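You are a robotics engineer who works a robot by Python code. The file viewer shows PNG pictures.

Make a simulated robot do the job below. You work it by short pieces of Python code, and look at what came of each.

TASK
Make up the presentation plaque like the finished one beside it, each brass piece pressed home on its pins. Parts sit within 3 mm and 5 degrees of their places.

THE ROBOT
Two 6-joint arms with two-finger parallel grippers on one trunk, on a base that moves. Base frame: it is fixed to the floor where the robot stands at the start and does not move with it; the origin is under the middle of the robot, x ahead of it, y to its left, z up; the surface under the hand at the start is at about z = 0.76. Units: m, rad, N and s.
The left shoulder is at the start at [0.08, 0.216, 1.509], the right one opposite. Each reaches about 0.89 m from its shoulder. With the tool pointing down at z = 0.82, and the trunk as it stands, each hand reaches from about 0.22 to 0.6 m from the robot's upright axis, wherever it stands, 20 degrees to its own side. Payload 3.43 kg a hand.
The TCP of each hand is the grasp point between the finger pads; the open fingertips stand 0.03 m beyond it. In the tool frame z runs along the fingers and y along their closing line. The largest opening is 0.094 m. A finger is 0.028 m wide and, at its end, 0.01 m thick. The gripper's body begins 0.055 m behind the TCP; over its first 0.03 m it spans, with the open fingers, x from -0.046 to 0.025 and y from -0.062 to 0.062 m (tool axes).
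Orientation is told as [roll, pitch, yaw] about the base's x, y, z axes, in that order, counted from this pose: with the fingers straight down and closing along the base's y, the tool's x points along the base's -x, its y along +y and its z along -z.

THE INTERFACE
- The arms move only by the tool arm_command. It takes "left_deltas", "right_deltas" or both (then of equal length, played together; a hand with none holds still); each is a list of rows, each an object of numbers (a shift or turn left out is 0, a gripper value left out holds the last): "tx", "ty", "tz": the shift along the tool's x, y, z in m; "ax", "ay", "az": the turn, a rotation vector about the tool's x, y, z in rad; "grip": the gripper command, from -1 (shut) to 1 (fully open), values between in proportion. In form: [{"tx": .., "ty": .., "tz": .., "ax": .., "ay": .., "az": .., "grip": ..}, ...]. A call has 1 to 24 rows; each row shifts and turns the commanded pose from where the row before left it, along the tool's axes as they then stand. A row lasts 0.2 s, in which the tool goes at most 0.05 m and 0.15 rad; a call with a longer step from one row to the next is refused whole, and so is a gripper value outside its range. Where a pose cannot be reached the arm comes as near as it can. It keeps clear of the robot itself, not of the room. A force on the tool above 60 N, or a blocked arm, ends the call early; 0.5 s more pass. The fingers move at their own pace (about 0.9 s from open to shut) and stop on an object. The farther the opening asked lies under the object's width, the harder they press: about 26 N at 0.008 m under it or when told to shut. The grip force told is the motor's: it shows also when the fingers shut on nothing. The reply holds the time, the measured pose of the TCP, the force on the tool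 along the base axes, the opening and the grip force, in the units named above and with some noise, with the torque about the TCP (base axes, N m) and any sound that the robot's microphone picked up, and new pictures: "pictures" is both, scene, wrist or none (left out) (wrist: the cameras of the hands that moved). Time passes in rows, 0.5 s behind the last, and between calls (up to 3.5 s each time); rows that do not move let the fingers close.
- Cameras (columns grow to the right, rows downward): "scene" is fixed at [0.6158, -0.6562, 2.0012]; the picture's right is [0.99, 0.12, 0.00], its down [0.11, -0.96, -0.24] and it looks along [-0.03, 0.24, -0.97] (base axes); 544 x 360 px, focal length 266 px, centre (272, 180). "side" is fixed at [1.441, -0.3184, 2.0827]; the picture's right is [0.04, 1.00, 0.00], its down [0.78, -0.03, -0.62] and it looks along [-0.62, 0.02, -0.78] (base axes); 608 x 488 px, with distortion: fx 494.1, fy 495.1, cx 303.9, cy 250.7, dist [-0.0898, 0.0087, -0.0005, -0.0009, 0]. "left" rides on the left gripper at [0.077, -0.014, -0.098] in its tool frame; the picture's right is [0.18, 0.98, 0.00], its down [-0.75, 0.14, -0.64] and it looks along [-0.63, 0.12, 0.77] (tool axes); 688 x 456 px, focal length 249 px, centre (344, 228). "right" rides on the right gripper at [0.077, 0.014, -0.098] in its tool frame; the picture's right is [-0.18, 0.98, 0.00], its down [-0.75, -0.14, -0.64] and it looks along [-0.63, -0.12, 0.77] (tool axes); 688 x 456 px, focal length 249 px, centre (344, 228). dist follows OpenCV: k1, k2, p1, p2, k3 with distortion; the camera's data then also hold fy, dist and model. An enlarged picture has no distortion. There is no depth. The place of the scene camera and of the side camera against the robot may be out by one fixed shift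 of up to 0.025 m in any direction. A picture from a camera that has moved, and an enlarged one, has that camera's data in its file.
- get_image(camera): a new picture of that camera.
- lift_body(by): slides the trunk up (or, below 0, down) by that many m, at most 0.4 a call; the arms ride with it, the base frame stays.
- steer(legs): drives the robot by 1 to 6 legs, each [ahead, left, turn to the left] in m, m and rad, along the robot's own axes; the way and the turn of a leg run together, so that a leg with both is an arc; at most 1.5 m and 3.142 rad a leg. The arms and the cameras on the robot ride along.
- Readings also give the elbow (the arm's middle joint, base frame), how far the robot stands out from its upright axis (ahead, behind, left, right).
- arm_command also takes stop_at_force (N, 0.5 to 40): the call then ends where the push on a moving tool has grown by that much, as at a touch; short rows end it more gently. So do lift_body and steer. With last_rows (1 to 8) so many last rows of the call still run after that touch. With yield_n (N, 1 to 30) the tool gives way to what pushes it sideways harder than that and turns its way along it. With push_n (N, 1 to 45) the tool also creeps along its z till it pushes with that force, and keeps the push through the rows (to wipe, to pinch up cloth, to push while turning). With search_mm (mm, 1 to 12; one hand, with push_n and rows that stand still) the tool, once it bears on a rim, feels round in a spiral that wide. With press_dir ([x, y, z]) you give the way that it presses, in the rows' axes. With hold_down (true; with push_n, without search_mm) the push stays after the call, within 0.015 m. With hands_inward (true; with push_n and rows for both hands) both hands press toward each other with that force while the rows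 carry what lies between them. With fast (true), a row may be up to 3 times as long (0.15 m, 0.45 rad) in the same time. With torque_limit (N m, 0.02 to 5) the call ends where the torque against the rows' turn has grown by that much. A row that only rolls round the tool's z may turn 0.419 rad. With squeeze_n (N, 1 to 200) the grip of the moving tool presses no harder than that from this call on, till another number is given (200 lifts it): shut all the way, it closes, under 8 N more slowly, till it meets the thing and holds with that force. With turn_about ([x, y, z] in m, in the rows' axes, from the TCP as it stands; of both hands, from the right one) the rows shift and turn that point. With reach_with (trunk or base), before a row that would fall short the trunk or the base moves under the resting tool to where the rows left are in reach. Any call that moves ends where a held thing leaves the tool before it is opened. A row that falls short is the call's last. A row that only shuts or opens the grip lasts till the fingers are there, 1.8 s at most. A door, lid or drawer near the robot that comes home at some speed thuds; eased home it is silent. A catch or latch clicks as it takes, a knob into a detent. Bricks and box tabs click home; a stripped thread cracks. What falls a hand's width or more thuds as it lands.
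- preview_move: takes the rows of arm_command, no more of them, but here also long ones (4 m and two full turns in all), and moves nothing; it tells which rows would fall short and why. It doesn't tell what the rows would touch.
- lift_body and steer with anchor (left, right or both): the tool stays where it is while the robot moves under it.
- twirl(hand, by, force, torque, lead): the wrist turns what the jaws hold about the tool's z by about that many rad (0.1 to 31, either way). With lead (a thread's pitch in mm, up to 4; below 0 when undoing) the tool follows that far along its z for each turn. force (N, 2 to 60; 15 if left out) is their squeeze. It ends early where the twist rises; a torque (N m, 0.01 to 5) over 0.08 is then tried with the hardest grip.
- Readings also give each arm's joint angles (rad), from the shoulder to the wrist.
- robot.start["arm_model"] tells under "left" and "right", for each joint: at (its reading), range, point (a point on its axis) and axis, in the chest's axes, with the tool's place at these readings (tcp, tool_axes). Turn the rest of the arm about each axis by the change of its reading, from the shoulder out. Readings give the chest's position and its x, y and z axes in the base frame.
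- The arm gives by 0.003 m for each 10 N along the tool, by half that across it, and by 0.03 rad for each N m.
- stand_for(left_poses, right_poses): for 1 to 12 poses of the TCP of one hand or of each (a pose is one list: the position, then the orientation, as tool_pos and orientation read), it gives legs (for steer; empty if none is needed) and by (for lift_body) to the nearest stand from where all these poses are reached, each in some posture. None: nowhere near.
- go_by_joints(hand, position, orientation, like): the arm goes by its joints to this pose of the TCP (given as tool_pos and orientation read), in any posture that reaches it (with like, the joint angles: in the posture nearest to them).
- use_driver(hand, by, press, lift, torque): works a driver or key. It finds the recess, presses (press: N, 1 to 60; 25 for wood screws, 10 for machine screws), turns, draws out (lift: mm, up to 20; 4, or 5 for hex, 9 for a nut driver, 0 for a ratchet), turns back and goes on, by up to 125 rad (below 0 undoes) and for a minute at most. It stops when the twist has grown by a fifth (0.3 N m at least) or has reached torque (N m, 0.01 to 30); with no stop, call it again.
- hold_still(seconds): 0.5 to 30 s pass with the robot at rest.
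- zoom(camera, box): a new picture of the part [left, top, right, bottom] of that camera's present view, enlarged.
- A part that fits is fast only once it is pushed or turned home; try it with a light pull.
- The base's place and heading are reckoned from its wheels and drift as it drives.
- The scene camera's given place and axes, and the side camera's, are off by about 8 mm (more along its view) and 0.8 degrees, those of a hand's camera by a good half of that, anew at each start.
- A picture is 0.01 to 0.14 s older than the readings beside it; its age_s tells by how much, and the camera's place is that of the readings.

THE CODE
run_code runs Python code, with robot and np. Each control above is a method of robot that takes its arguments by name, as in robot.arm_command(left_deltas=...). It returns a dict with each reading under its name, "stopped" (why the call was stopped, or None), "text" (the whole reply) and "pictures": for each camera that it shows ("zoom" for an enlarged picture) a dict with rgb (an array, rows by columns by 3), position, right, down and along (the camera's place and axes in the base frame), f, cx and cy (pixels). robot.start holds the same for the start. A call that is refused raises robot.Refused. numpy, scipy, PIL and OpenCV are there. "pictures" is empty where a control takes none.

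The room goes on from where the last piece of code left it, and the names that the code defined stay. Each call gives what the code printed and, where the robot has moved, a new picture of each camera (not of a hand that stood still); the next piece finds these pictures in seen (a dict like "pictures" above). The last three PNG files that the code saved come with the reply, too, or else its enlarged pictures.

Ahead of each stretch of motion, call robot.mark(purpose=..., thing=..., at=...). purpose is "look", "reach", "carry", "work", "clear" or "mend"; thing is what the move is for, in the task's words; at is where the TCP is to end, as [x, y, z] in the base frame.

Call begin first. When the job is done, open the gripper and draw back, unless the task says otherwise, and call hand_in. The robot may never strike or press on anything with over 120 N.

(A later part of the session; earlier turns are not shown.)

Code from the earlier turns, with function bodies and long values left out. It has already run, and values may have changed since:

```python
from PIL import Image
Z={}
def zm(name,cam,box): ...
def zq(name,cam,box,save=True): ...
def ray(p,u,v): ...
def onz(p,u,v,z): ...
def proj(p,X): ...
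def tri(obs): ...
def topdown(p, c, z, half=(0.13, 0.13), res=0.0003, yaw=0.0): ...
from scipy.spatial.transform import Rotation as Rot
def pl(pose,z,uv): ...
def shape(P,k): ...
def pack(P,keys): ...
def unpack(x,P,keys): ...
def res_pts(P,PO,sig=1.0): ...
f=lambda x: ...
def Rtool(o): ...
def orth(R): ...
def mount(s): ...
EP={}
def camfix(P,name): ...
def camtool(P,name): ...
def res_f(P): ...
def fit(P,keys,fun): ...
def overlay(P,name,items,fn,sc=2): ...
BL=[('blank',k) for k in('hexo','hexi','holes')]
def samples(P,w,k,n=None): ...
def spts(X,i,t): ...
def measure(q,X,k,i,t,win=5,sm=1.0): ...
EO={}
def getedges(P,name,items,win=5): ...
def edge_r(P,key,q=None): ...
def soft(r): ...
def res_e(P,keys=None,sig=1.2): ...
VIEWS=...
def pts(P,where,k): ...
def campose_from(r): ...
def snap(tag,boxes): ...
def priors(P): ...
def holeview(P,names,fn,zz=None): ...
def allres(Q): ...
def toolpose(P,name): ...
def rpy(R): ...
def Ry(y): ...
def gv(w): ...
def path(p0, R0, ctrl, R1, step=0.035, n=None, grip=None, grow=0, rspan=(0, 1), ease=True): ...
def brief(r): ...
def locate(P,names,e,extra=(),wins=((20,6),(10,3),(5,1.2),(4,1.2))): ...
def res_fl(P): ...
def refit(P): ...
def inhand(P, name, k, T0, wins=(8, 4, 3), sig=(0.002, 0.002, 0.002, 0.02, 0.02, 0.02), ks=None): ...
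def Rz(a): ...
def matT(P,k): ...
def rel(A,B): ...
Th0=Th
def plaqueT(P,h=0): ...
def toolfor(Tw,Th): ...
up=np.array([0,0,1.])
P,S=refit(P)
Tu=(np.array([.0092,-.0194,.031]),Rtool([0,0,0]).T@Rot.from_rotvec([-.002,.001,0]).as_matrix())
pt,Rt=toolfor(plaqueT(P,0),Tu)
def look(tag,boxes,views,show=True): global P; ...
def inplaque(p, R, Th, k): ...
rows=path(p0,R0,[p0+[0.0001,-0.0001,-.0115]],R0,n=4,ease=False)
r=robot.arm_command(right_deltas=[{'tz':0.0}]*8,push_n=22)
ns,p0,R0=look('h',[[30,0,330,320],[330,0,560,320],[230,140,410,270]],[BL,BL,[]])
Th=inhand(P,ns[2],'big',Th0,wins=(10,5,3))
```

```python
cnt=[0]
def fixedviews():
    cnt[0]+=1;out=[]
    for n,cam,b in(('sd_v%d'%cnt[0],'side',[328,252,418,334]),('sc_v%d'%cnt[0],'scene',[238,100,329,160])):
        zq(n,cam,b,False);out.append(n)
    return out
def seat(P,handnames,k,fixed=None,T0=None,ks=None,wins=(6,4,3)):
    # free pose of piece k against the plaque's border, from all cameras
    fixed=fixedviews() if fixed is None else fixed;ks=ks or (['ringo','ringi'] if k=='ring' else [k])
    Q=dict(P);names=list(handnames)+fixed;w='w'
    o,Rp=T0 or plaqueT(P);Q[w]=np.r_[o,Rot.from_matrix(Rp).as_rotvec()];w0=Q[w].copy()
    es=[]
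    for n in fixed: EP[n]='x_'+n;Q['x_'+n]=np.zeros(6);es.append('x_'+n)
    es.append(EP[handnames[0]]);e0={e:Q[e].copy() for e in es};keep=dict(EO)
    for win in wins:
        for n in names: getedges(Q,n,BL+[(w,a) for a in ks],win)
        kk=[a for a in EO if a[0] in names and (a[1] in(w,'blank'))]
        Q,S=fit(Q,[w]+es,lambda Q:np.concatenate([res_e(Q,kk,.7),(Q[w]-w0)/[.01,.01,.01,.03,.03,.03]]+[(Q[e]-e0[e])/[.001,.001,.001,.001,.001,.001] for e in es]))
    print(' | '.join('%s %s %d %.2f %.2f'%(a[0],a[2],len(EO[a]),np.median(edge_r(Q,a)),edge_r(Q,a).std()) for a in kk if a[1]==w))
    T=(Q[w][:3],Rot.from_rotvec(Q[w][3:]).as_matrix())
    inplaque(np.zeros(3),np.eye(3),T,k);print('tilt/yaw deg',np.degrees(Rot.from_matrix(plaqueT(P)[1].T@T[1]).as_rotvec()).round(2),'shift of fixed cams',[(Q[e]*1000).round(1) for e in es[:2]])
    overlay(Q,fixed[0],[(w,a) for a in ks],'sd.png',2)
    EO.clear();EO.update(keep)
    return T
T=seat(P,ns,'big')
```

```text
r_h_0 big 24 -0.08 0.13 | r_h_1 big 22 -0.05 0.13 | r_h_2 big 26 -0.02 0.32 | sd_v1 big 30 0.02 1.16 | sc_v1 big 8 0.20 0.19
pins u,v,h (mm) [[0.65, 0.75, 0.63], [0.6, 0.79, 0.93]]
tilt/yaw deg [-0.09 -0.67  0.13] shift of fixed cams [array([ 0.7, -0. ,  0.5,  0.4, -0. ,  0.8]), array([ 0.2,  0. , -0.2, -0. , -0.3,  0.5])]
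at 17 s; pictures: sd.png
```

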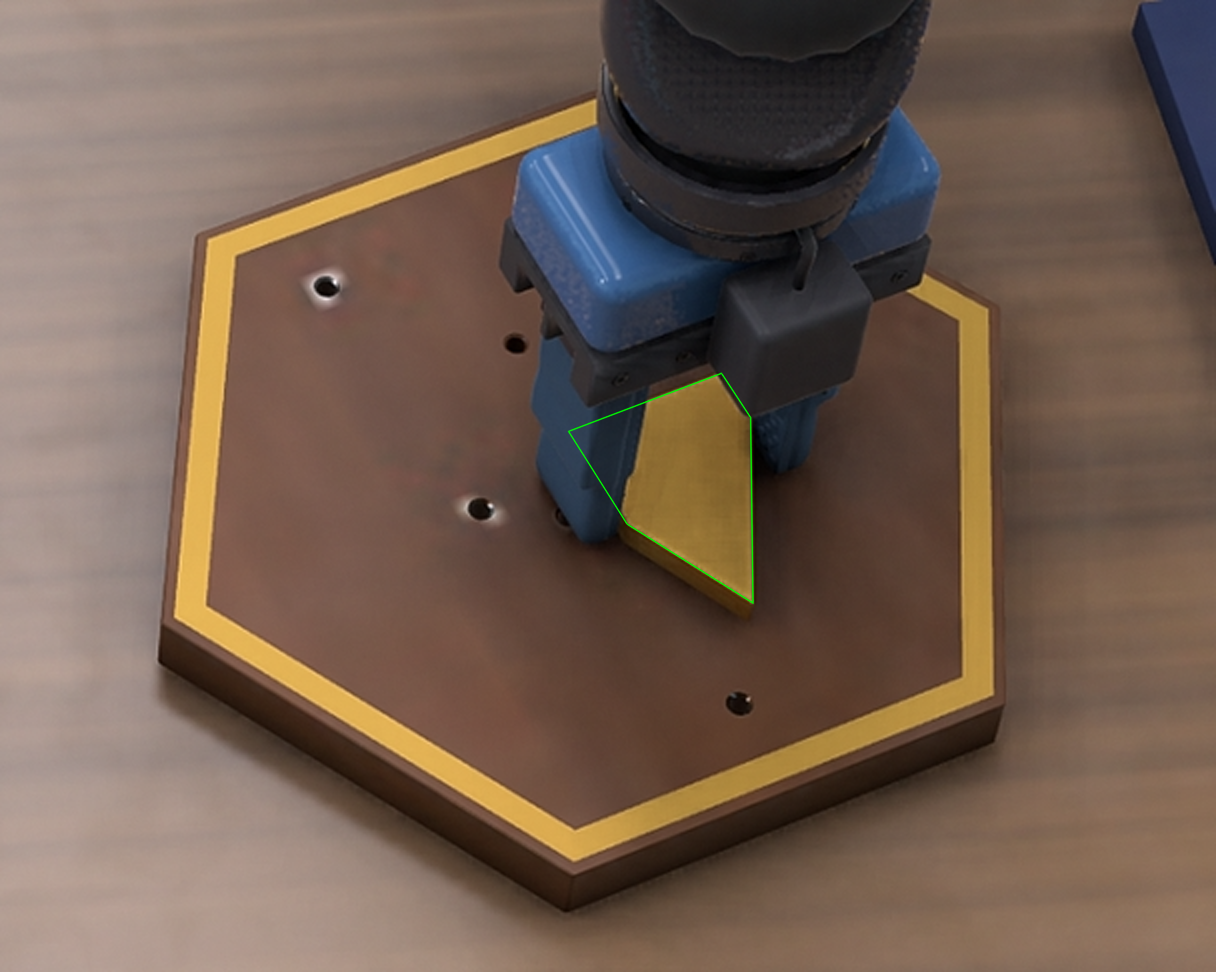

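```python
r=robot.arm_command(right_deltas=[{'tz':0.0}]*5,push_n=34);brief(r)
ns,p0,R0=look('i',[[30,0,330,320],[330,0,560,320],[230,140,410,270]],[BL,BL,[]])
Th=inhand(P,ns[2],'big',Th0,wins=(10,5,3));print(Th[0])
inplaque(p0,R0,Tu,'big');inplaque(p0,R0,Th,'big')
T=seat(P,ns,'big')
```

```text
{'t': 17.7, 'stopped': None, 'right_tool_pos': [0.5851, -0.0691, 0.8102], 'right_orientation': [-0.001, -0.002, 0.365], 'right_ft_force': [-7.1, -0.9, 33.1], 'right_moment': [0.12, 0.52, -0.03], 'right_gripper_width': 0.0455, 'right_grasp_force': 25.5, 'right_joint angles': [0.187, 0.215, 0.0, 1.316, 0.002, -1.532, -0.559], 'chest position': [0.0853, 0.2285, 1.4083]}
  > right joints allow a turn about the tool's z of: [3.491, -2.443]
e_i [ 0.0002 -0.0002 -0.0008  0.0002 -0.0003  0.0019] r_i_0 hexo 36 -0.01 1.45 | r_i_0 hexi 48 0.04 0.09 | r_i_1 hexo 25 0.07 1.55 | r_i_1 hexi 33 0.02 0.12
tool [ 0.5867 -0.0699  0.8086] [-0.0001 -0.0008  0.3715]
inhand big [-0.0001  0.     -0.0004  0.0038 -0.0048 -0.0018] 46 -0.01 0.09
[ 0.0095 -0.0194  0.0298]
pins u,v,h (mm) [[0.38, 0.87, 0.16], [0.49, 0.76, 0.21]]
pins u,v,h (mm) [[0.38, 0.49, 1.15], [0.45, 0.43, 1.4]]
r_i_0 big 18 -0.05 0.12 | r_i_1 big 22 -0.08 0.12 | r_i_2 big 26 -0.09 0.20 | sd_v2 big 22 -0.24 0.27 | sc_v2 big 7 0.15 0.18
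pins u,v,h (mm) [[0.53, 0.72, 0.77], [0.53, 0.72, 1.0]]
tilt/yaw deg [-0.13 -0.48 -0.  ] shift of fixed cams [array([ 0.7,  0.1,  0.5,  0.4, -0. ,  0.8]), array([ 0.1,  0.1, -0.1, -0. , -0.3,  0.5])]
at 18 s; pictures: scene, side, ih.png, sd.png
```

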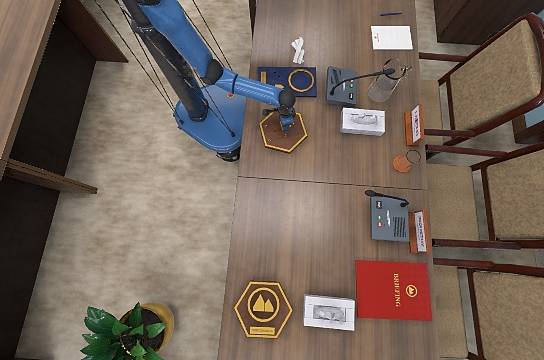

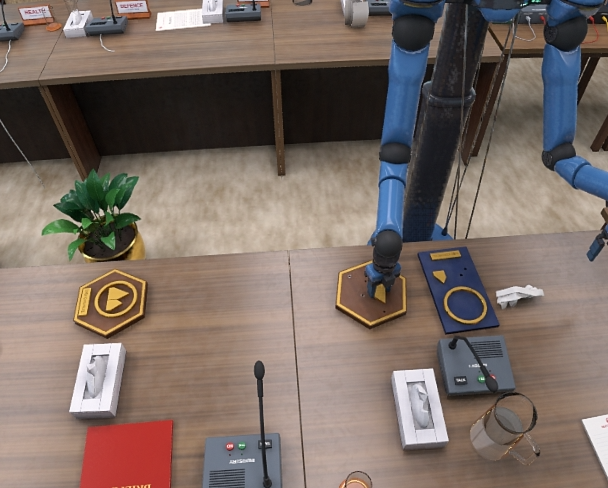

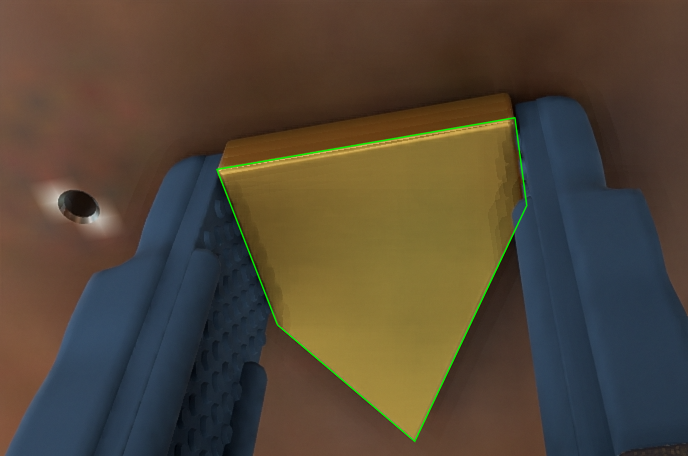

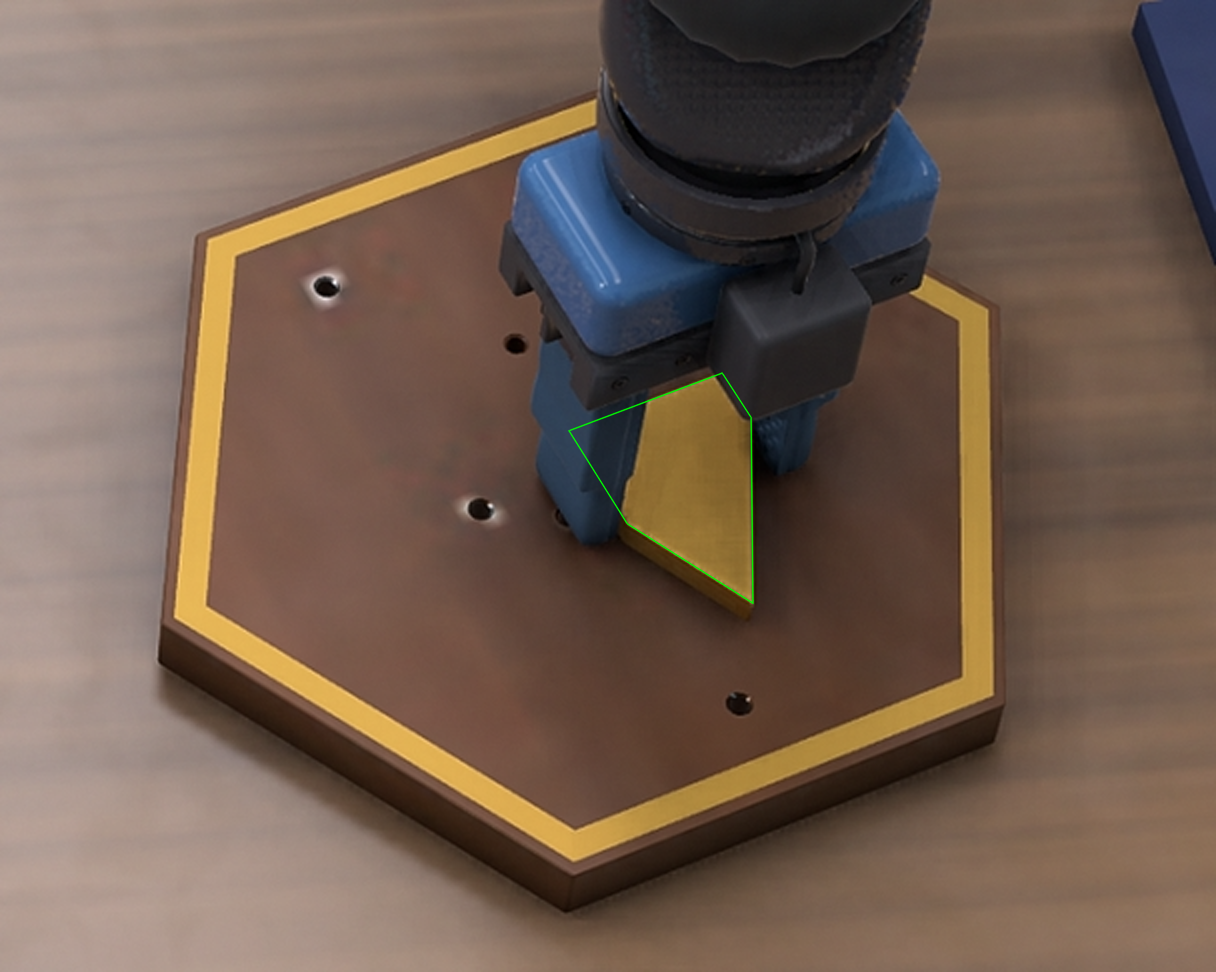

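```python
r=robot.hold_still(seconds=0.5);brief(r)
ns,p0,R0=look('j',[[30,0,330,320],[330,0,560,320],[230,140,410,270]],[BL,BL,[]])
```

```text
{'t': 18.2, 'stopped': None, 'right_tool_pos': [0.5851, -0.0691, 0.8102], 'right_orientation': [-0.001, -0.002, 0.365], 'right_ft_force': [-6.5, -0.5, 31.6], 'right_moment': [0.1, 0.53, -0.04], 'right_gripper_width': 0.0455, 'right_grasp_force': 25.9, 'right_joint angles': [0.187, 0.213, 0.0, 1.316, 0.002, -1.532, -0.559], 'chest position': [0.0854, 0.2284, 1.4083]}
e_j [ 0.0002 -0.0002 -0.0008  0.0002 -0.0003  0.0018] r_j_0 hexo 35 -0.01 1.37 | r_j_0 hexi 48 0.03 0.10 | r_j_1 hexo 24 0.07 1.44 | r_j_1 hexi 33 0.01 0.12
tool [ 0.5867 -0.0699  0.8085] [-0.     -0.0007  0.3715]
at 18 s; pictures: scene, side, 090_zoom.png, 091_zoom.png, 092_zoom.png
```

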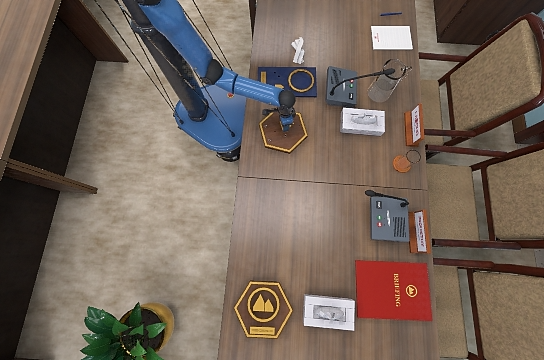

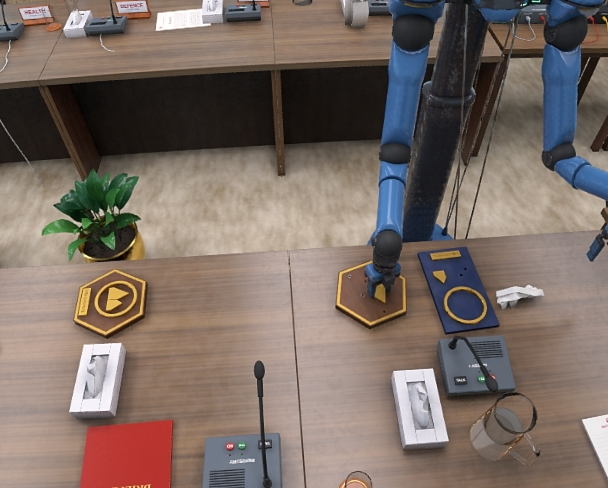

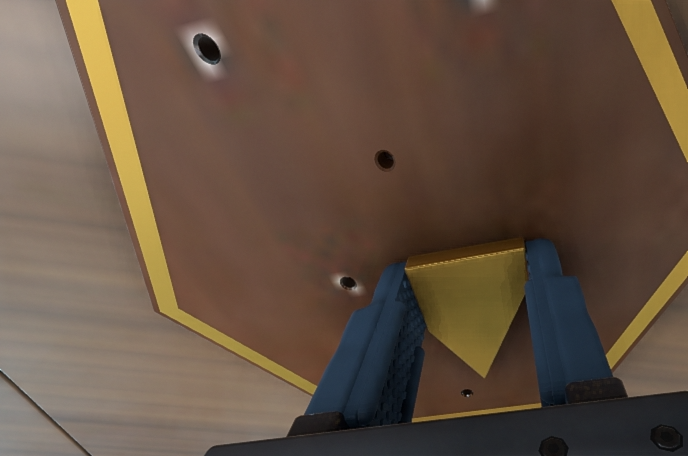

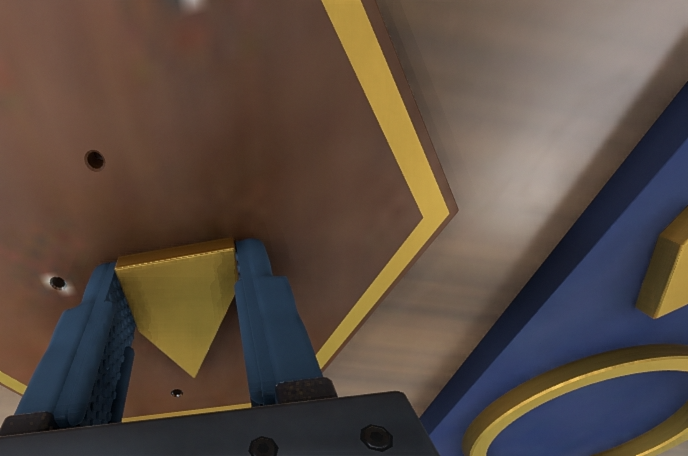

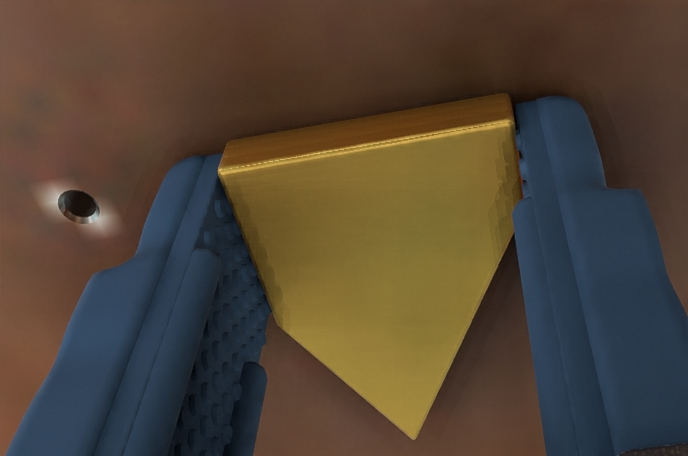

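```python
r=robot.arm_command(right_deltas=[{'tz':0.0}]*4,push_n=1);brief(r)
r=robot.arm_command(right_deltas=[{'tz':-0.0015},{'tz':0.0},{'tz':0.0}]);brief(r)
ns,p0,R0=look('k',[[30,0,330,320],[330,0,560,320],[230,140,410,270]],[BL,BL,[]])
T=seat(P,ns,'big')
```

```text
{'t': 19.2, 'stopped': None, 'right_tool_pos': [0.5852, -0.0691, 0.8102], 'right_orientation': [-0.001, -0.002, 0.365], 'right_ft_force': [-2.8, -0.6, -0.1], 'right_moment': [0.07, 0.22, -0.04], 'right_gripper_width': 0.0453, 'right_grasp_force': 26.4, 'right_joint angles': [0.185, 0.202, 0.0, 1.34, 0.0, -1.541, -0.557], 'chest position': [0.0895, 0.2276, 1.4089]}
  > right joints allow a turn about the tool's z of: [3.491, -2.443]
{'t': 19.9, 'stopped': None, 'right_tool_pos': [0.5851, -0.0691, 0.8102], 'right_orientation': [-0.001, -0.002, 0.365], 'right_ft_force': [-0.2, 0.1, -4.6], 'right_moment': [-0.01, 0.11, 0.0], 'right_gripper_width': 0.0453, 'right_grasp_force': 26.0, 'right_joint angles': [0.185, 0.199, 0.0, 1.344, 0.0, -1.543, -0.557], 'chest position': [0.0909, 0.2251, 1.4087]}
  > right joints allow a turn about the tool's z of: [3.491, -2.443]
e_k [ 0.0002 -0.0002 -0.0008  0.0002 -0.0004  0.0019] r_k_0 hexo 36 0.01 1.45 | r_k_0 hexi 48 0.04 0.09 | r_k_1 hexo 27 0.07 1.60 | r_k_1 hexi 33 0.02 0.12
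tool [ 0.5867 -0.0699  0.8086] [ 0.0004 -0.0009  0.3718]
r_k_0 big 20 -0.06 0.11 | r_k_1 big 24 -0.05 0.12 | r_k_2 big 26 -0.08 0.19 | sd_v3 big 22 -0.21 0.27 | sc_v3 big 8 0.05 0.16
pins u,v,h (mm) [[0.53, 0.7, 0.79], [0.53, 0.7, 1.03]]
tilt/yaw deg [-0.14 -0.48 -0.01] shift of fixed cams [array([ 0.7,  0.1,  0.5,  0.4, -0. ,  0.9]), array([ 0.2,  0. , -0.1, -0. , -0.3,  0.5])]
at 20 s; pictures: scene, left, side, sd.png
```

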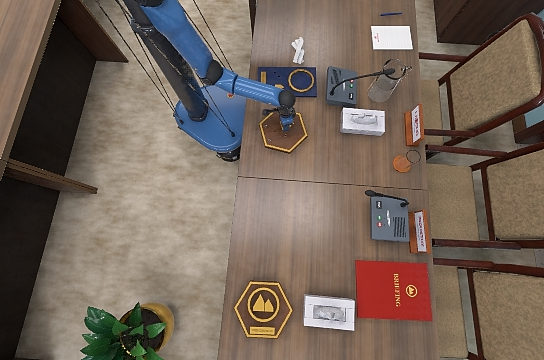

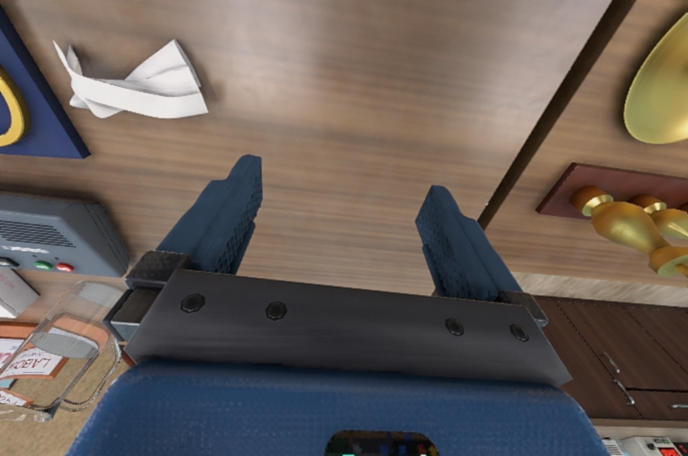

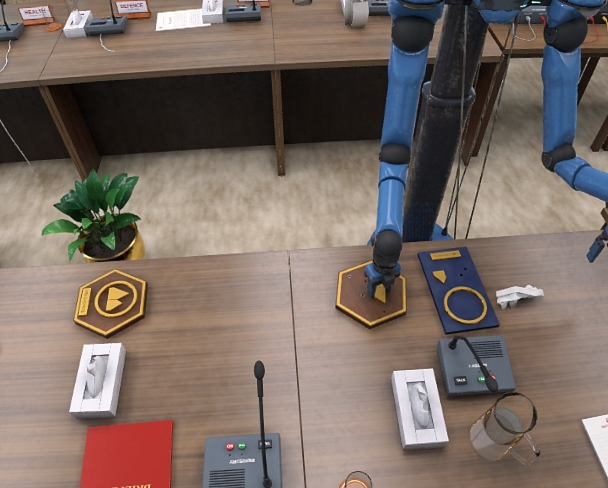

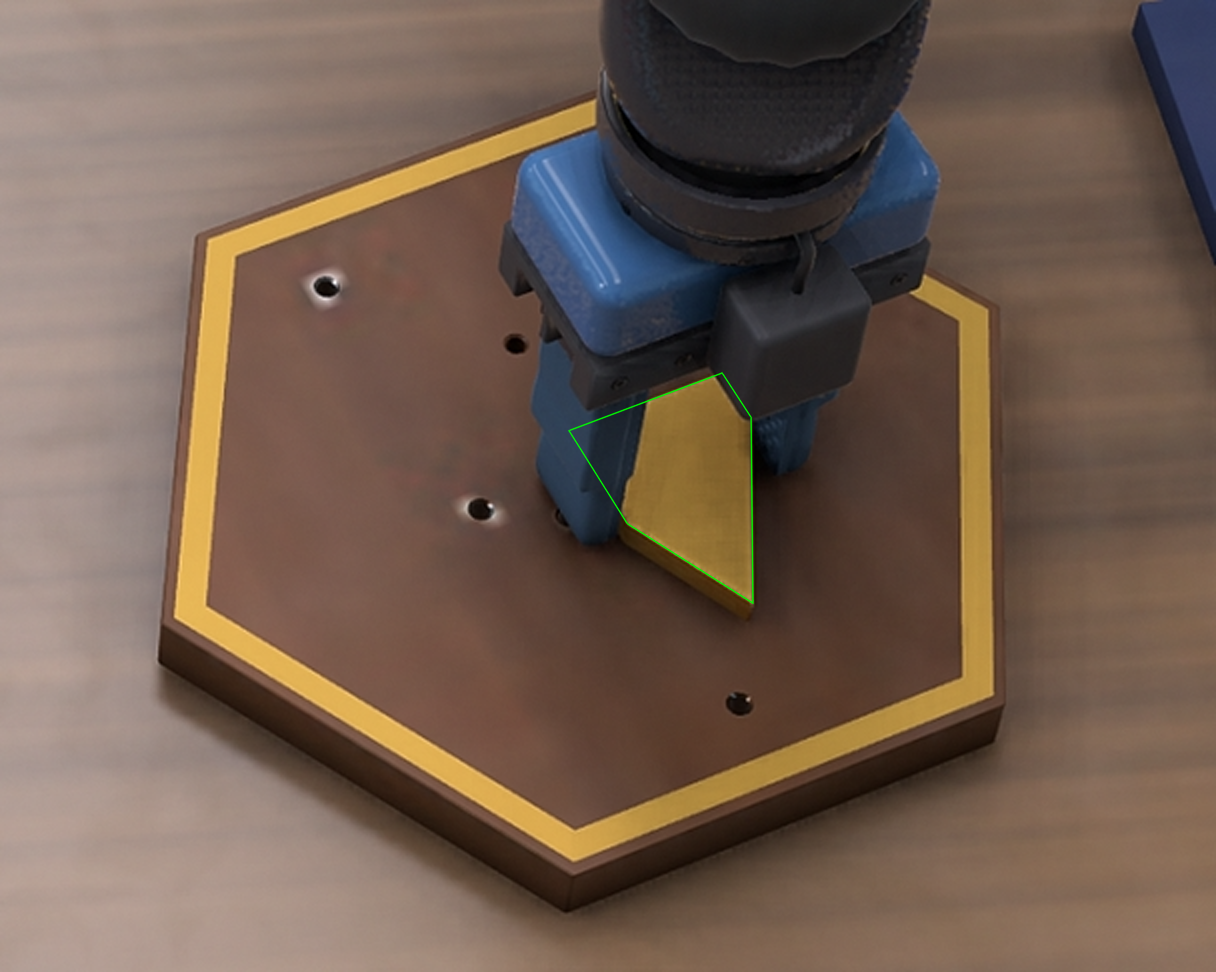

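```python
GS=np.array([.0225,.018])
g=pl(P['m_small'],P['zm'][0]+.0297+.0013,GS)[0]
cr=pl(P['m_ring'],0,[0,P['ring'][0]])[0]
print('ring clearance',[np.linalg.norm((pl(P['m_small'],0,GS+[du,.030+.011])[0]-cr)[:2])-P['ring'][1] for du in(-.014,.014)])
pre=g+up*.022;yaw=P['m_small'][2]+np.pi/2
robot.mark(purpose='clear',thing='large brass peak',at=[float(x) for x in p0+up*.015])
r=robot.arm_command(right_deltas=[{'grip':gv(.060)}]);brief(r)
p1=p0+up*.0015
rows=path(p1,R0,[p1+up*.014],R0,n=1,ease=False);p1=p1+up*.014
rows+=path(p1,R0,[p1+up*.03,pre+up*.03,pre],Ry(yaw),step=.04)
print(len(rows),robot.preview_move(right_deltas=rows)['text'])
robot.mark(purpose='reach',thing='small brass peak',at=[float(x) for x in g])
r=robot.arm_command(right_deltas=rows);brief(r);print(pre,yaw)
```

```text
ring clearance [np.float64(0.010027391474941263), np.float64(0.024985361012514626)]
{'t': 21.5, 'stopped': None, 'right_tool_pos': [0.5851, -0.07, 0.8094], 'right_orientation': [-0.001, -0.002, 0.365], 'right_ft_force': [-0.8, 0.4, -0.2], 'right_moment': [-0.03, 0.01, -0.02], 'right_gripper_width': 0.0597, 'right_grasp_force': 0.1, 'right_joint angles': [0.187, 0.199, 0.0, 1.346, 0.0, -1.545, -0.557], 'chest position': [0.0902, 0.2256, 1.4089]}
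  > right joints allow a turn about the tool's z of: [3.491, -2.443]
13 every row is in reach
{'t': 24.6, 'stopped': None, 'right_tool_pos': [0.542, 0.1336, 0.826], 'right_orientation': [-0.005, 0.001, 1.679], 'right_ft_force': [-0.1, 0.0, 0.1], 'right_moment': [0.03, -0.02, 0.03], 'right_gripper_width': 0.0597, 'right_grasp_force': 0.1, 'right_joint angles': [-0.325, 0.101, 0.0, 1.52, -0.002, -1.614, -1.358], 'chest position': [0.0902, 0.2256, 1.4089]}
  > right joints allow a turn about the tool's z of: [4.363, -1.571]
[0.5424 0.1341 0.8253] 1.6793096996903116
at 25 s; pictures: scene, right, side
```

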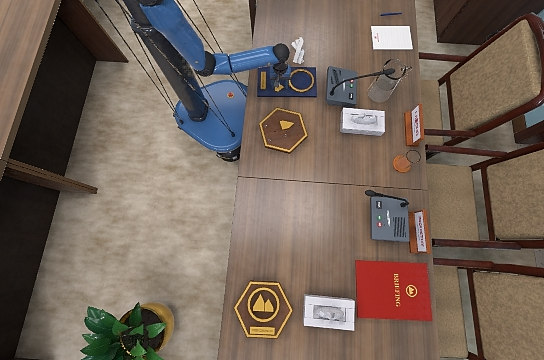

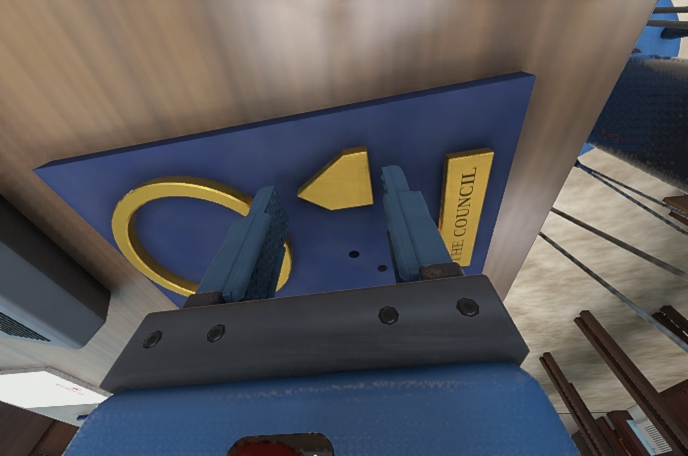

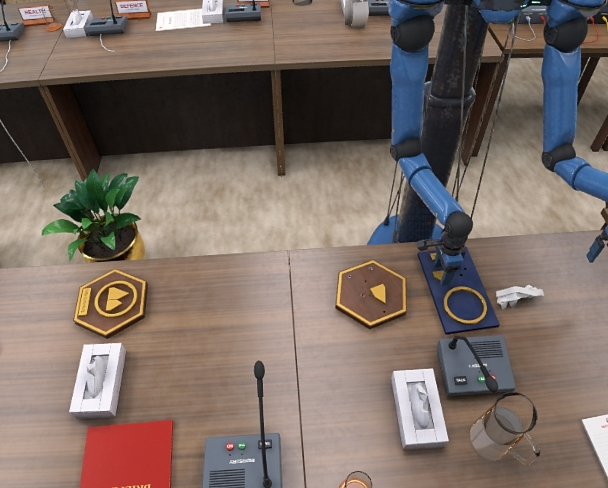

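```python
for k in list(EO):
    if k[0][:4] in('r_g_','r_h_','r_i_','r_j_','r_k_') : EO.pop(k)
for e in('e_g','e_i','e_j','e_k'): pass
M2=[('mat',k) for k in('name','small','ringo','ringi')]
ns,p0,R0=look('l',[[100,160,310,310],[270,130,410,225],[400,135,520,275]],[M2,M2,M2])
FIXED=('holes','hb','e_g','e_h','e_i','e_j','e_k')
P,S=refit(P)
for k in('right','blank','zp','zm','t','big','small','name','ring','m_small','m_name','m_ring','e_l'): print(k,P[k])
p0,R0=toolpose(P,ns[0]);print(p0,rpy(R0), 'tip above mat',p0[2]-P['fing'][2]-P['zm'][0])
overlay(P,ns[1],M2,'a.png',1)
fv=fixedviews()
T=seat(P,['r_k_2'],'big',fixed=fv)
```

```text
e_l [ 0.0005 -0.0003  0.0001 -0.0003  0.0003  0.0004] r_l_0 small 9 -0.18 0.15 | r_l_0 ringo 49 -0.23 0.64 | r_l_0 ringi 39 -0.31 0.74 | r_l_1 small 39 -0.19 0.61 | r_l_2 name 25 -0.11 0.37 | r_l_2 small 13 -0.14 0.62
tool [0.5417 0.1338 0.8239] [-0.0052  0.0015  1.6828]
right [ 0.0065 -0.0035  0.0013  0.0049  0.0054  0.0011  0.0002]
blank [ 0.5842 -0.0911  0.3762]
zp [0.7775]
zm [0.7724]
t [0.0084 0.0084 0.0064 0.0079]
big [-0.0422 -0.0062  0.0034  0.0093 -0.0143  0.0599  0.0256]
small [ 0.0048 -0.0062  0.0415  0.0225  0.0198  0.0422  0.0075]
name [-0.0783  0.0996  0.0257]
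ring [0.0196 0.0658 0.0559]
m_small [0.5218 0.1545 0.1102]
m_name [0.5316 0.1779 0.1056]
m_ring [0.6277 0.1882 0.108 ]
e_l [ 0.0002 -0.0001  0.0001 -0.0004  0.0005  0.0004]
[0.5416 0.1339 0.8238] [-0.005   0.0016  1.683 ] tip above mat 0.021658727666234112
r_k_2 big 26 0.01 0.14 | sd_v4 big 45 0.07 0.10 | sc_v4 big 45 0.13 0.11
pins u,v,h (mm) [[0.79, 0.72, 0.91], [0.81, 0.7, 1.23]]
tilt/yaw deg [-0.44 -0.37 -0.05] shift of fixed cams [array([0.6, 0.1, 0.4, 0.4, 0.1, 0.9]), array([ 0.1,  0.1, -0.2, -0.1, -0.2,  0.6])]
at 25 s; pictures: a.png, sd.png
```

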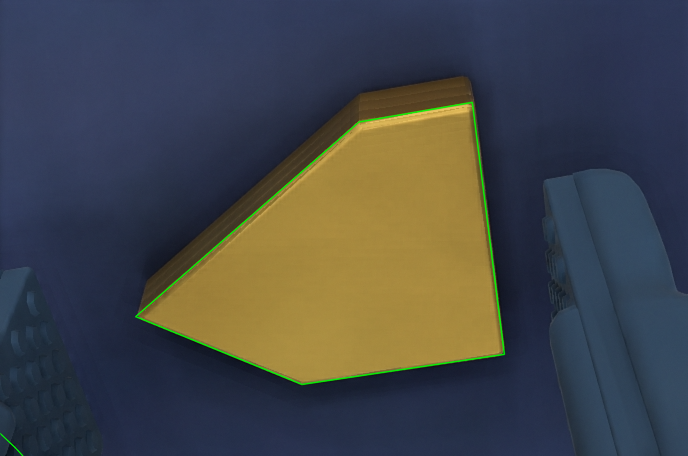

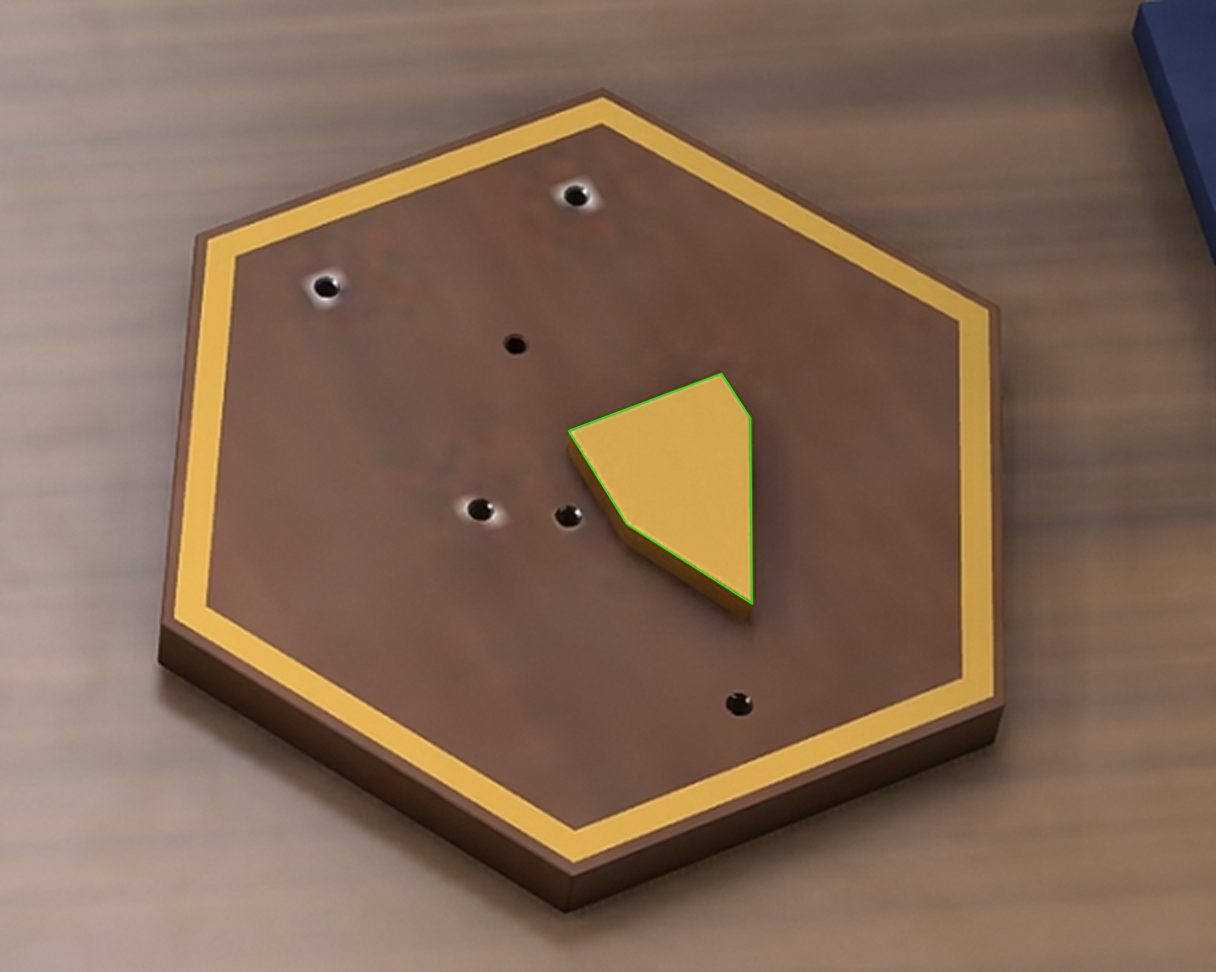

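```python
def seat2(P,names,k,where,wins=(5,3),verbose=True):
    ks=['ringo','ringi'] if k=='ring' else [k]
    Q=dict(P);b=P[where];o=np.array([b[0],b[1],P['zp'][0]]);Rp=Rz(b[2])
    Q['w']=np.r_[o,0,0,b[2]];w0=Q['w'].copy();es=[];keep=dict(EO);ep=dict(EP)
    for n in names:
        if n.startswith('r_'): e=EP[n]
        else: e=EP[n]='x_'+n;Q[e]=np.zeros(6)
        if e not in es: es.append(e)
    e0={e:Q[e].copy() for e in es}
    for win in wins:
        for n in names: getedges(Q,n,[(where,'hexo'),(where,'hexi')]+[('w',a) for a in ks],win)
        kk=[a for a in EO if a[0] in names and (a[1]=='w' or a[2].startswith('hex'))]
        Q,S=fit(Q,['w']+es,lambda Q:np.concatenate([res_e(Q,kk,.7),(Q['w']-w0)/[.01,.01,.01,.03,.03,.03 if k!='ring' else 1e-4]]+[(Q[e]-e0[e])/.001 for e in es]))
    T=(Q['w'][:3],Rot.from_rotvec(Q['w'][3:]).as_matrix())
    idx={'name':[0,1],'ring':[2,3],'big':[4,5],'small':[6,7]}[k]
    L=pl([0,0,0],0,shape(P,'holes')[idx]);d=((L@T[1].T+T[0]-o)@Rp-L)*1000
    print(where,k,'pins u,v,h',np.round(np.stack([-d[:,1],d[:,0],d[:,2]],1),2).tolist(),'deg',np.degrees(Rot.from_matrix(Rp.T@T[1]).as_rotvec()).round(2),[len(EO[a]) for a in kk if a[1]=='w'])
    EO.clear();EO.update(keep);EP.clear();EP.update(ep)
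    return T
for k in('big','small','name','ring'): seat2(P,['sd_fin','sc_fin5'],k,'fin')
seat2(P,fv,'big','blank');seat2(P,fv+['r_k_0','r_k_1','r_k_2'],'big','blank')
zq('a','side',[360,270,400,310]);zq('b','side',[97,280,137,320])
```

```text
fin big pins u,v,h [[0.45, 0.31, 0.98], [0.38, 0.38, 1.21]] deg [-0.82  0.23  0.17] [45, 45]
fin small pins u,v,h [[0.38, 0.3, 0.8], [0.42, 0.38, 1.14]] deg [-1.18 -0.38  0.21] [45, 45]
fin name pins u,v,h [[-0.08, 0.35, 0.89], [-0.08, 0.65, 1.28]] deg [-0.29 -0.9   0.23] [36, 36]
fin ring pins u,v,h [[-0.06, 0.24, 0.75], [-0.06, 0.24, 0.87]] deg [ 0.06 -0.06  0.  ] [72, 72, 72, 72]
blank big pins u,v,h [[0.84, 0.7, 0.91], [0.81, 0.72, 1.24]] deg [-0.52 -0.35  0.07] [45, 45]
blank big pins u,v,h [[0.61, 0.67, 0.72], [0.59, 0.69, 1.01]] deg [-0.21 -0.53  0.04] [45, 45, 20, 24, 26]
at 25 s; pictures: a.png, b.png
```

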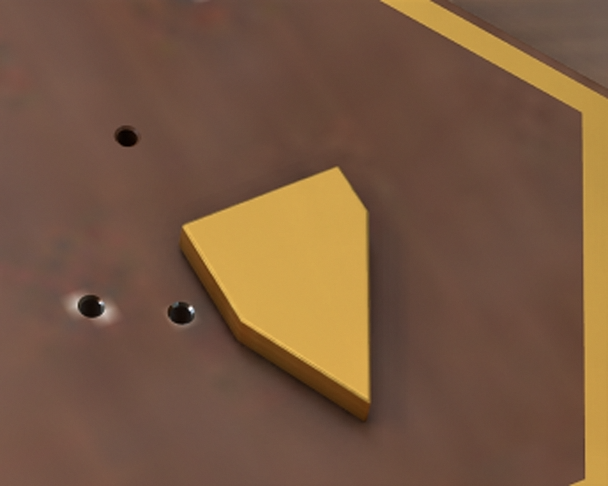

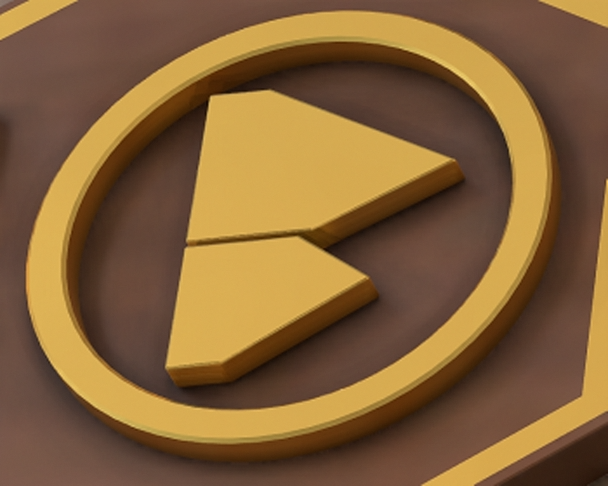

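```python
OFF={'big':(.0004,.00035),'small':(.0005,.0004),'name':(0,.0004),'ring':(0,.0002)}
def goalT(P,k,h=0):
    b=P['blank'];return pl(b,P['zp'][0]+.0009+h,OFF[k])[0],Rz(b[2])
g=pl(P['m_small'],P['zm'][0]+.0297+.0008,GS)[0]
e=rpy(R0)
Rg=Rtool([e[0]/2,e[1]/2,P['m_small'][2]+np.pi/2])
rows=path(p0,R0,[g],Rg,n=3)
r=robot.arm_command(right_deltas=rows,stop_at_force=5);brief(r)
if not r['stopped']:
    r=robot.arm_command(right_deltas=[{'grip':-1}]);brief(r)
M3=[('mat',k) for k in('name','ringo','ringi')]
ns,p0,R0=look('m',[[70,170,310,320],[250,140,410,250],[410,135,540,290]],[M3,[],M3])
print(g,'tip above mat',p0[2]-P['fing'][2]-P['zm'][0])
Tg=rel((p0,R0),matT(P,'small'));print(Tg)
Th0=inhand(P,ns[1],'small',Tg,wins=(12,6,3),sig=(.002,.002,.0005,.02,.02,.03));print(Th0)
```

```text
{'t': 25.8, 'stopped': None, 'right_tool_pos': [0.5435, 0.1332, 0.8035], 'right_orientation': [-0.001, 0.004, 1.675], 'right_ft_force': [-0.9, -0.3, 0.8], 'right_moment': [-0.01, -0.04, -0.03], 'right_gripper_width': 0.0597, 'right_grasp_force': 0.0, 'right_joint angles': [-0.323, 0.11, 0.0, 1.442, -0.003, -1.55, -1.358], 'chest position': [0.0903, 0.2256, 1.4089]}
  > right joints allow a turn about the tool's z of: [4.363, -1.571]
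{'t': 27.1, 'stopped': None, 'right_tool_pos': [0.5435, 0.1333, 0.8034], 'right_orientation': [-0.001, 0.004, 1.675], 'right_ft_force': [0.6, 0.1, 0.8], 'right_moment': [-0.04, -0.01, 0.0], 'right_gripper_width': 0.0482, 'right_grasp_force': 25.6, 'right_joint angles': [-0.323, 0.11, 0.0, 1.442, -0.003, -1.55, -1.358], 'chest position': [0.0903, 0.2256, 1.4089]}
  > right joints allow a turn about the tool's z of: [4.363, -1.571]
e_m [ 0.0006 -0.0001 -0.0002 -0.0007  0.0005  0.0001] r_m_0 ringo 35 -0.24 0.81 | r_m_0 ringi 36 -0.32 0.34 | r_m_2 name 25 0.18 0.70
tool [0.5426 0.1326 0.8028] [-0.0002  0.0037  1.6806]
[0.5422 0.1341 0.8029] tip above mat 0.0006507890618467904
(array([-0.0241,  0.0182,  0.0303]), array([[-0.0005, -1.    ,  0.0037],
       [-1.    ,  0.0005, -0.0002],
       [ 0.0002, -0.0037, -1.    ]]))
inhand small [-0.0002 -0.0005  0.0002 -0.0027 -0.0033 -0.0088] 59 0.05 0.78
(array([-0.0243,  0.018 ,  0.0303]), array([[-0.0093, -0.9999,  0.007 ],
       [-1.    ,  0.0093, -0.0029],
       [ 0.0028, -0.007 , -1.    ]]))
at 27 s; pictures: scene, right, side, ih.png
```

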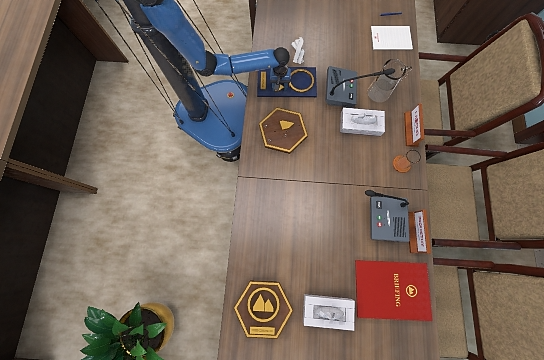

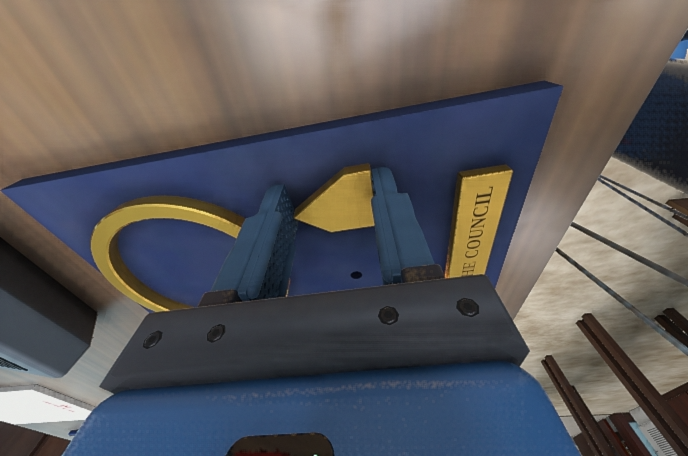

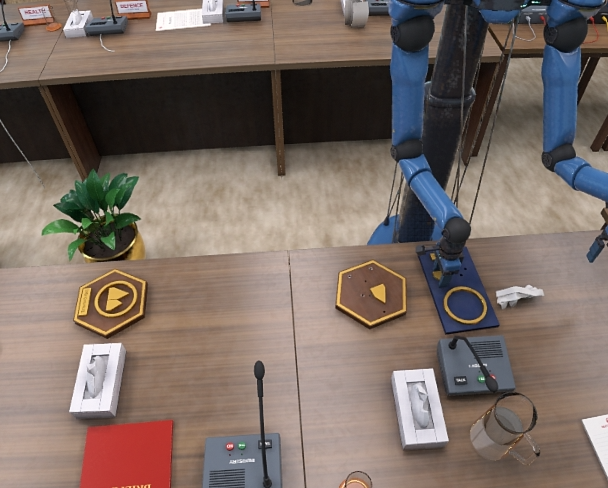

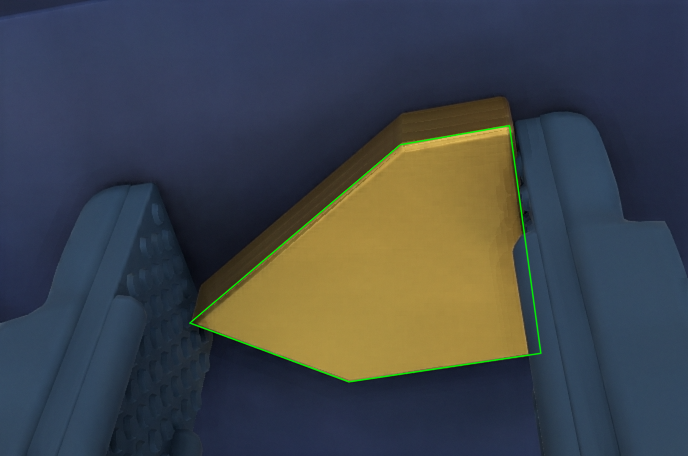

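```python
def yawR(a): return Ry(a).T   # piece axes in the tool for a tool yaw a against the piece
Tu=(np.array([-.0242,.0180,.0303]),Rot.from_rotvec([0,0,-.003]).as_matrix()@Rtool([0,.003,np.pi/2]).T)
print(Tu[1])
pt,Rt=toolfor(goalT(P,'small'),Tu);print(pt,rpy(Rt))
rows=path(p0,R0,[p0+up*.016],R0,n=2,ease=False);p1=p0+up*.016
rows+=path(p1,R0,[p1+up*.035,pt+up*.06,pt+up*.024],Rt,step=.04)
rows+=path(pt+up*.024,Rt,[pt+up*.012],Rt,n=2,ease=False)
print(len(rows),robot.preview_move(right_deltas=rows)['text'])
robot.mark(purpose='carry',thing='small brass peak',at=[float(x) for x in pt])
r=robot.arm_command(right_deltas=rows);brief(r)
```

```text
[[-0.003 -1.     0.003]
 [-1.     0.003 -0.   ]
 [-0.    -0.003 -1.   ]]
[ 0.6103 -0.1073  0.8087] [-0.     0.003  1.944]
13 every row is in reach
{'t': 30.0, 'stopped': None, 'right_tool_pos': [0.6096, -0.1082, 0.8223], 'right_orientation': [0.001, -0.004, 1.934], 'right_ft_force': [0.4, -0.4, -1.3], 'right_moment': [-0.03, 0.01, 0.03], 'right_gripper_width': 0.0482, 'right_grasp_force': 26.2, 'right_joint angles': [0.257, 0.295, 0.0, 1.246, 0.002, -1.545, -2.197], 'chest position': [0.0904, 0.2256, 1.4089]}
  > right joints allow a turn about the tool's z of: [5.061, -0.698]
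at 30 s; pictures: scene, right, side
```

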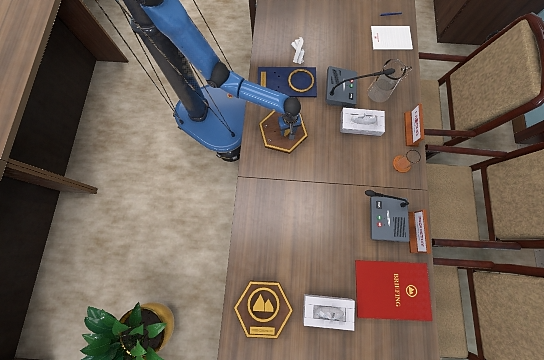

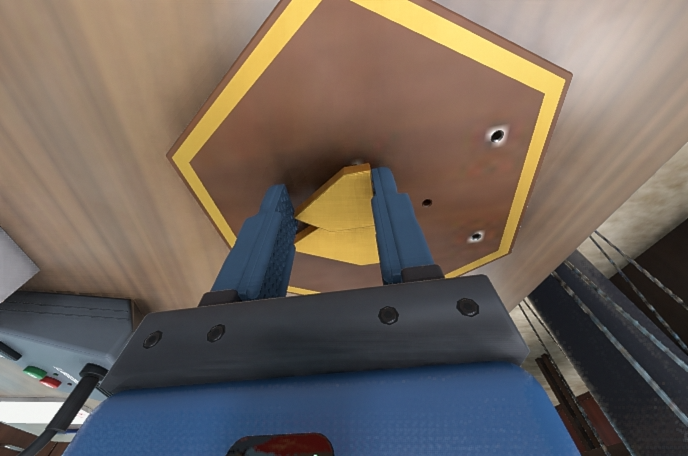

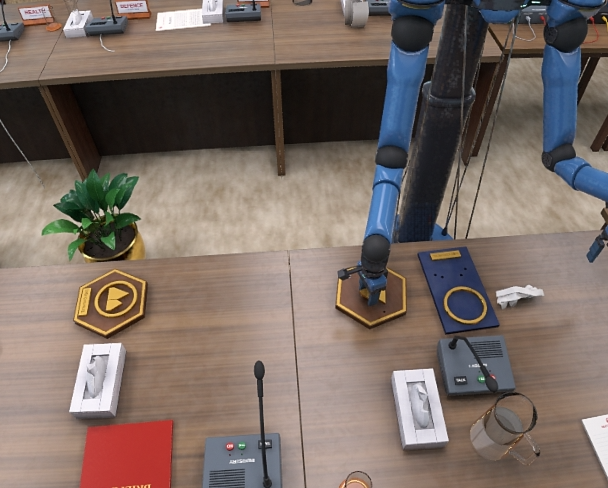

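```python
BX=[[150,0,370,290],[350,0,590,290],[250,140,410,250]]
ns,p0,R0=look('n',BX,[BL,BL,[]])
Th=inhand(P,ns[2],'small',Th0,wins=(4,3),sig=(.002,.002,.0005,.02,.02,.03));print(Th[0])
inplaque(p0,R0,Tu,'small');print(pt,rpy(Rt))
a=Z['r_m_1']['rgb'];b=Z[ns[2]]['rgb']
Image.fromarray(np.vstack([a,b])).save('a.png')
```

```text
e_n [ 0.0006 -0.0005 -0.0009 -0.0002  0.0001  0.0034] r_n_0 hexo 28 -0.01 0.43 | r_n_0 hexi 34 0.06 0.12 | r_n_1 hexo 32 0.09 0.42 | r_n_1 hexi 39 -0.01 0.14
tool [ 0.6098 -0.1071  0.8199] [ 0.0028 -0.0038  1.9407]
inhand small [-0.     -0.      0.0001 -0.0039  0.017  -0.0114] 53 -0.0 0.38
[-0.024   0.0182  0.0308]
pins u,v,h (mm) [[-0.15, -0.03, 12.2], [-0.18, -0.09, 12.1]]
[ 0.6103 -0.1073  0.8087] [-0.     0.003  1.944]
at 30 s; pictures: ih.png, a.png
```

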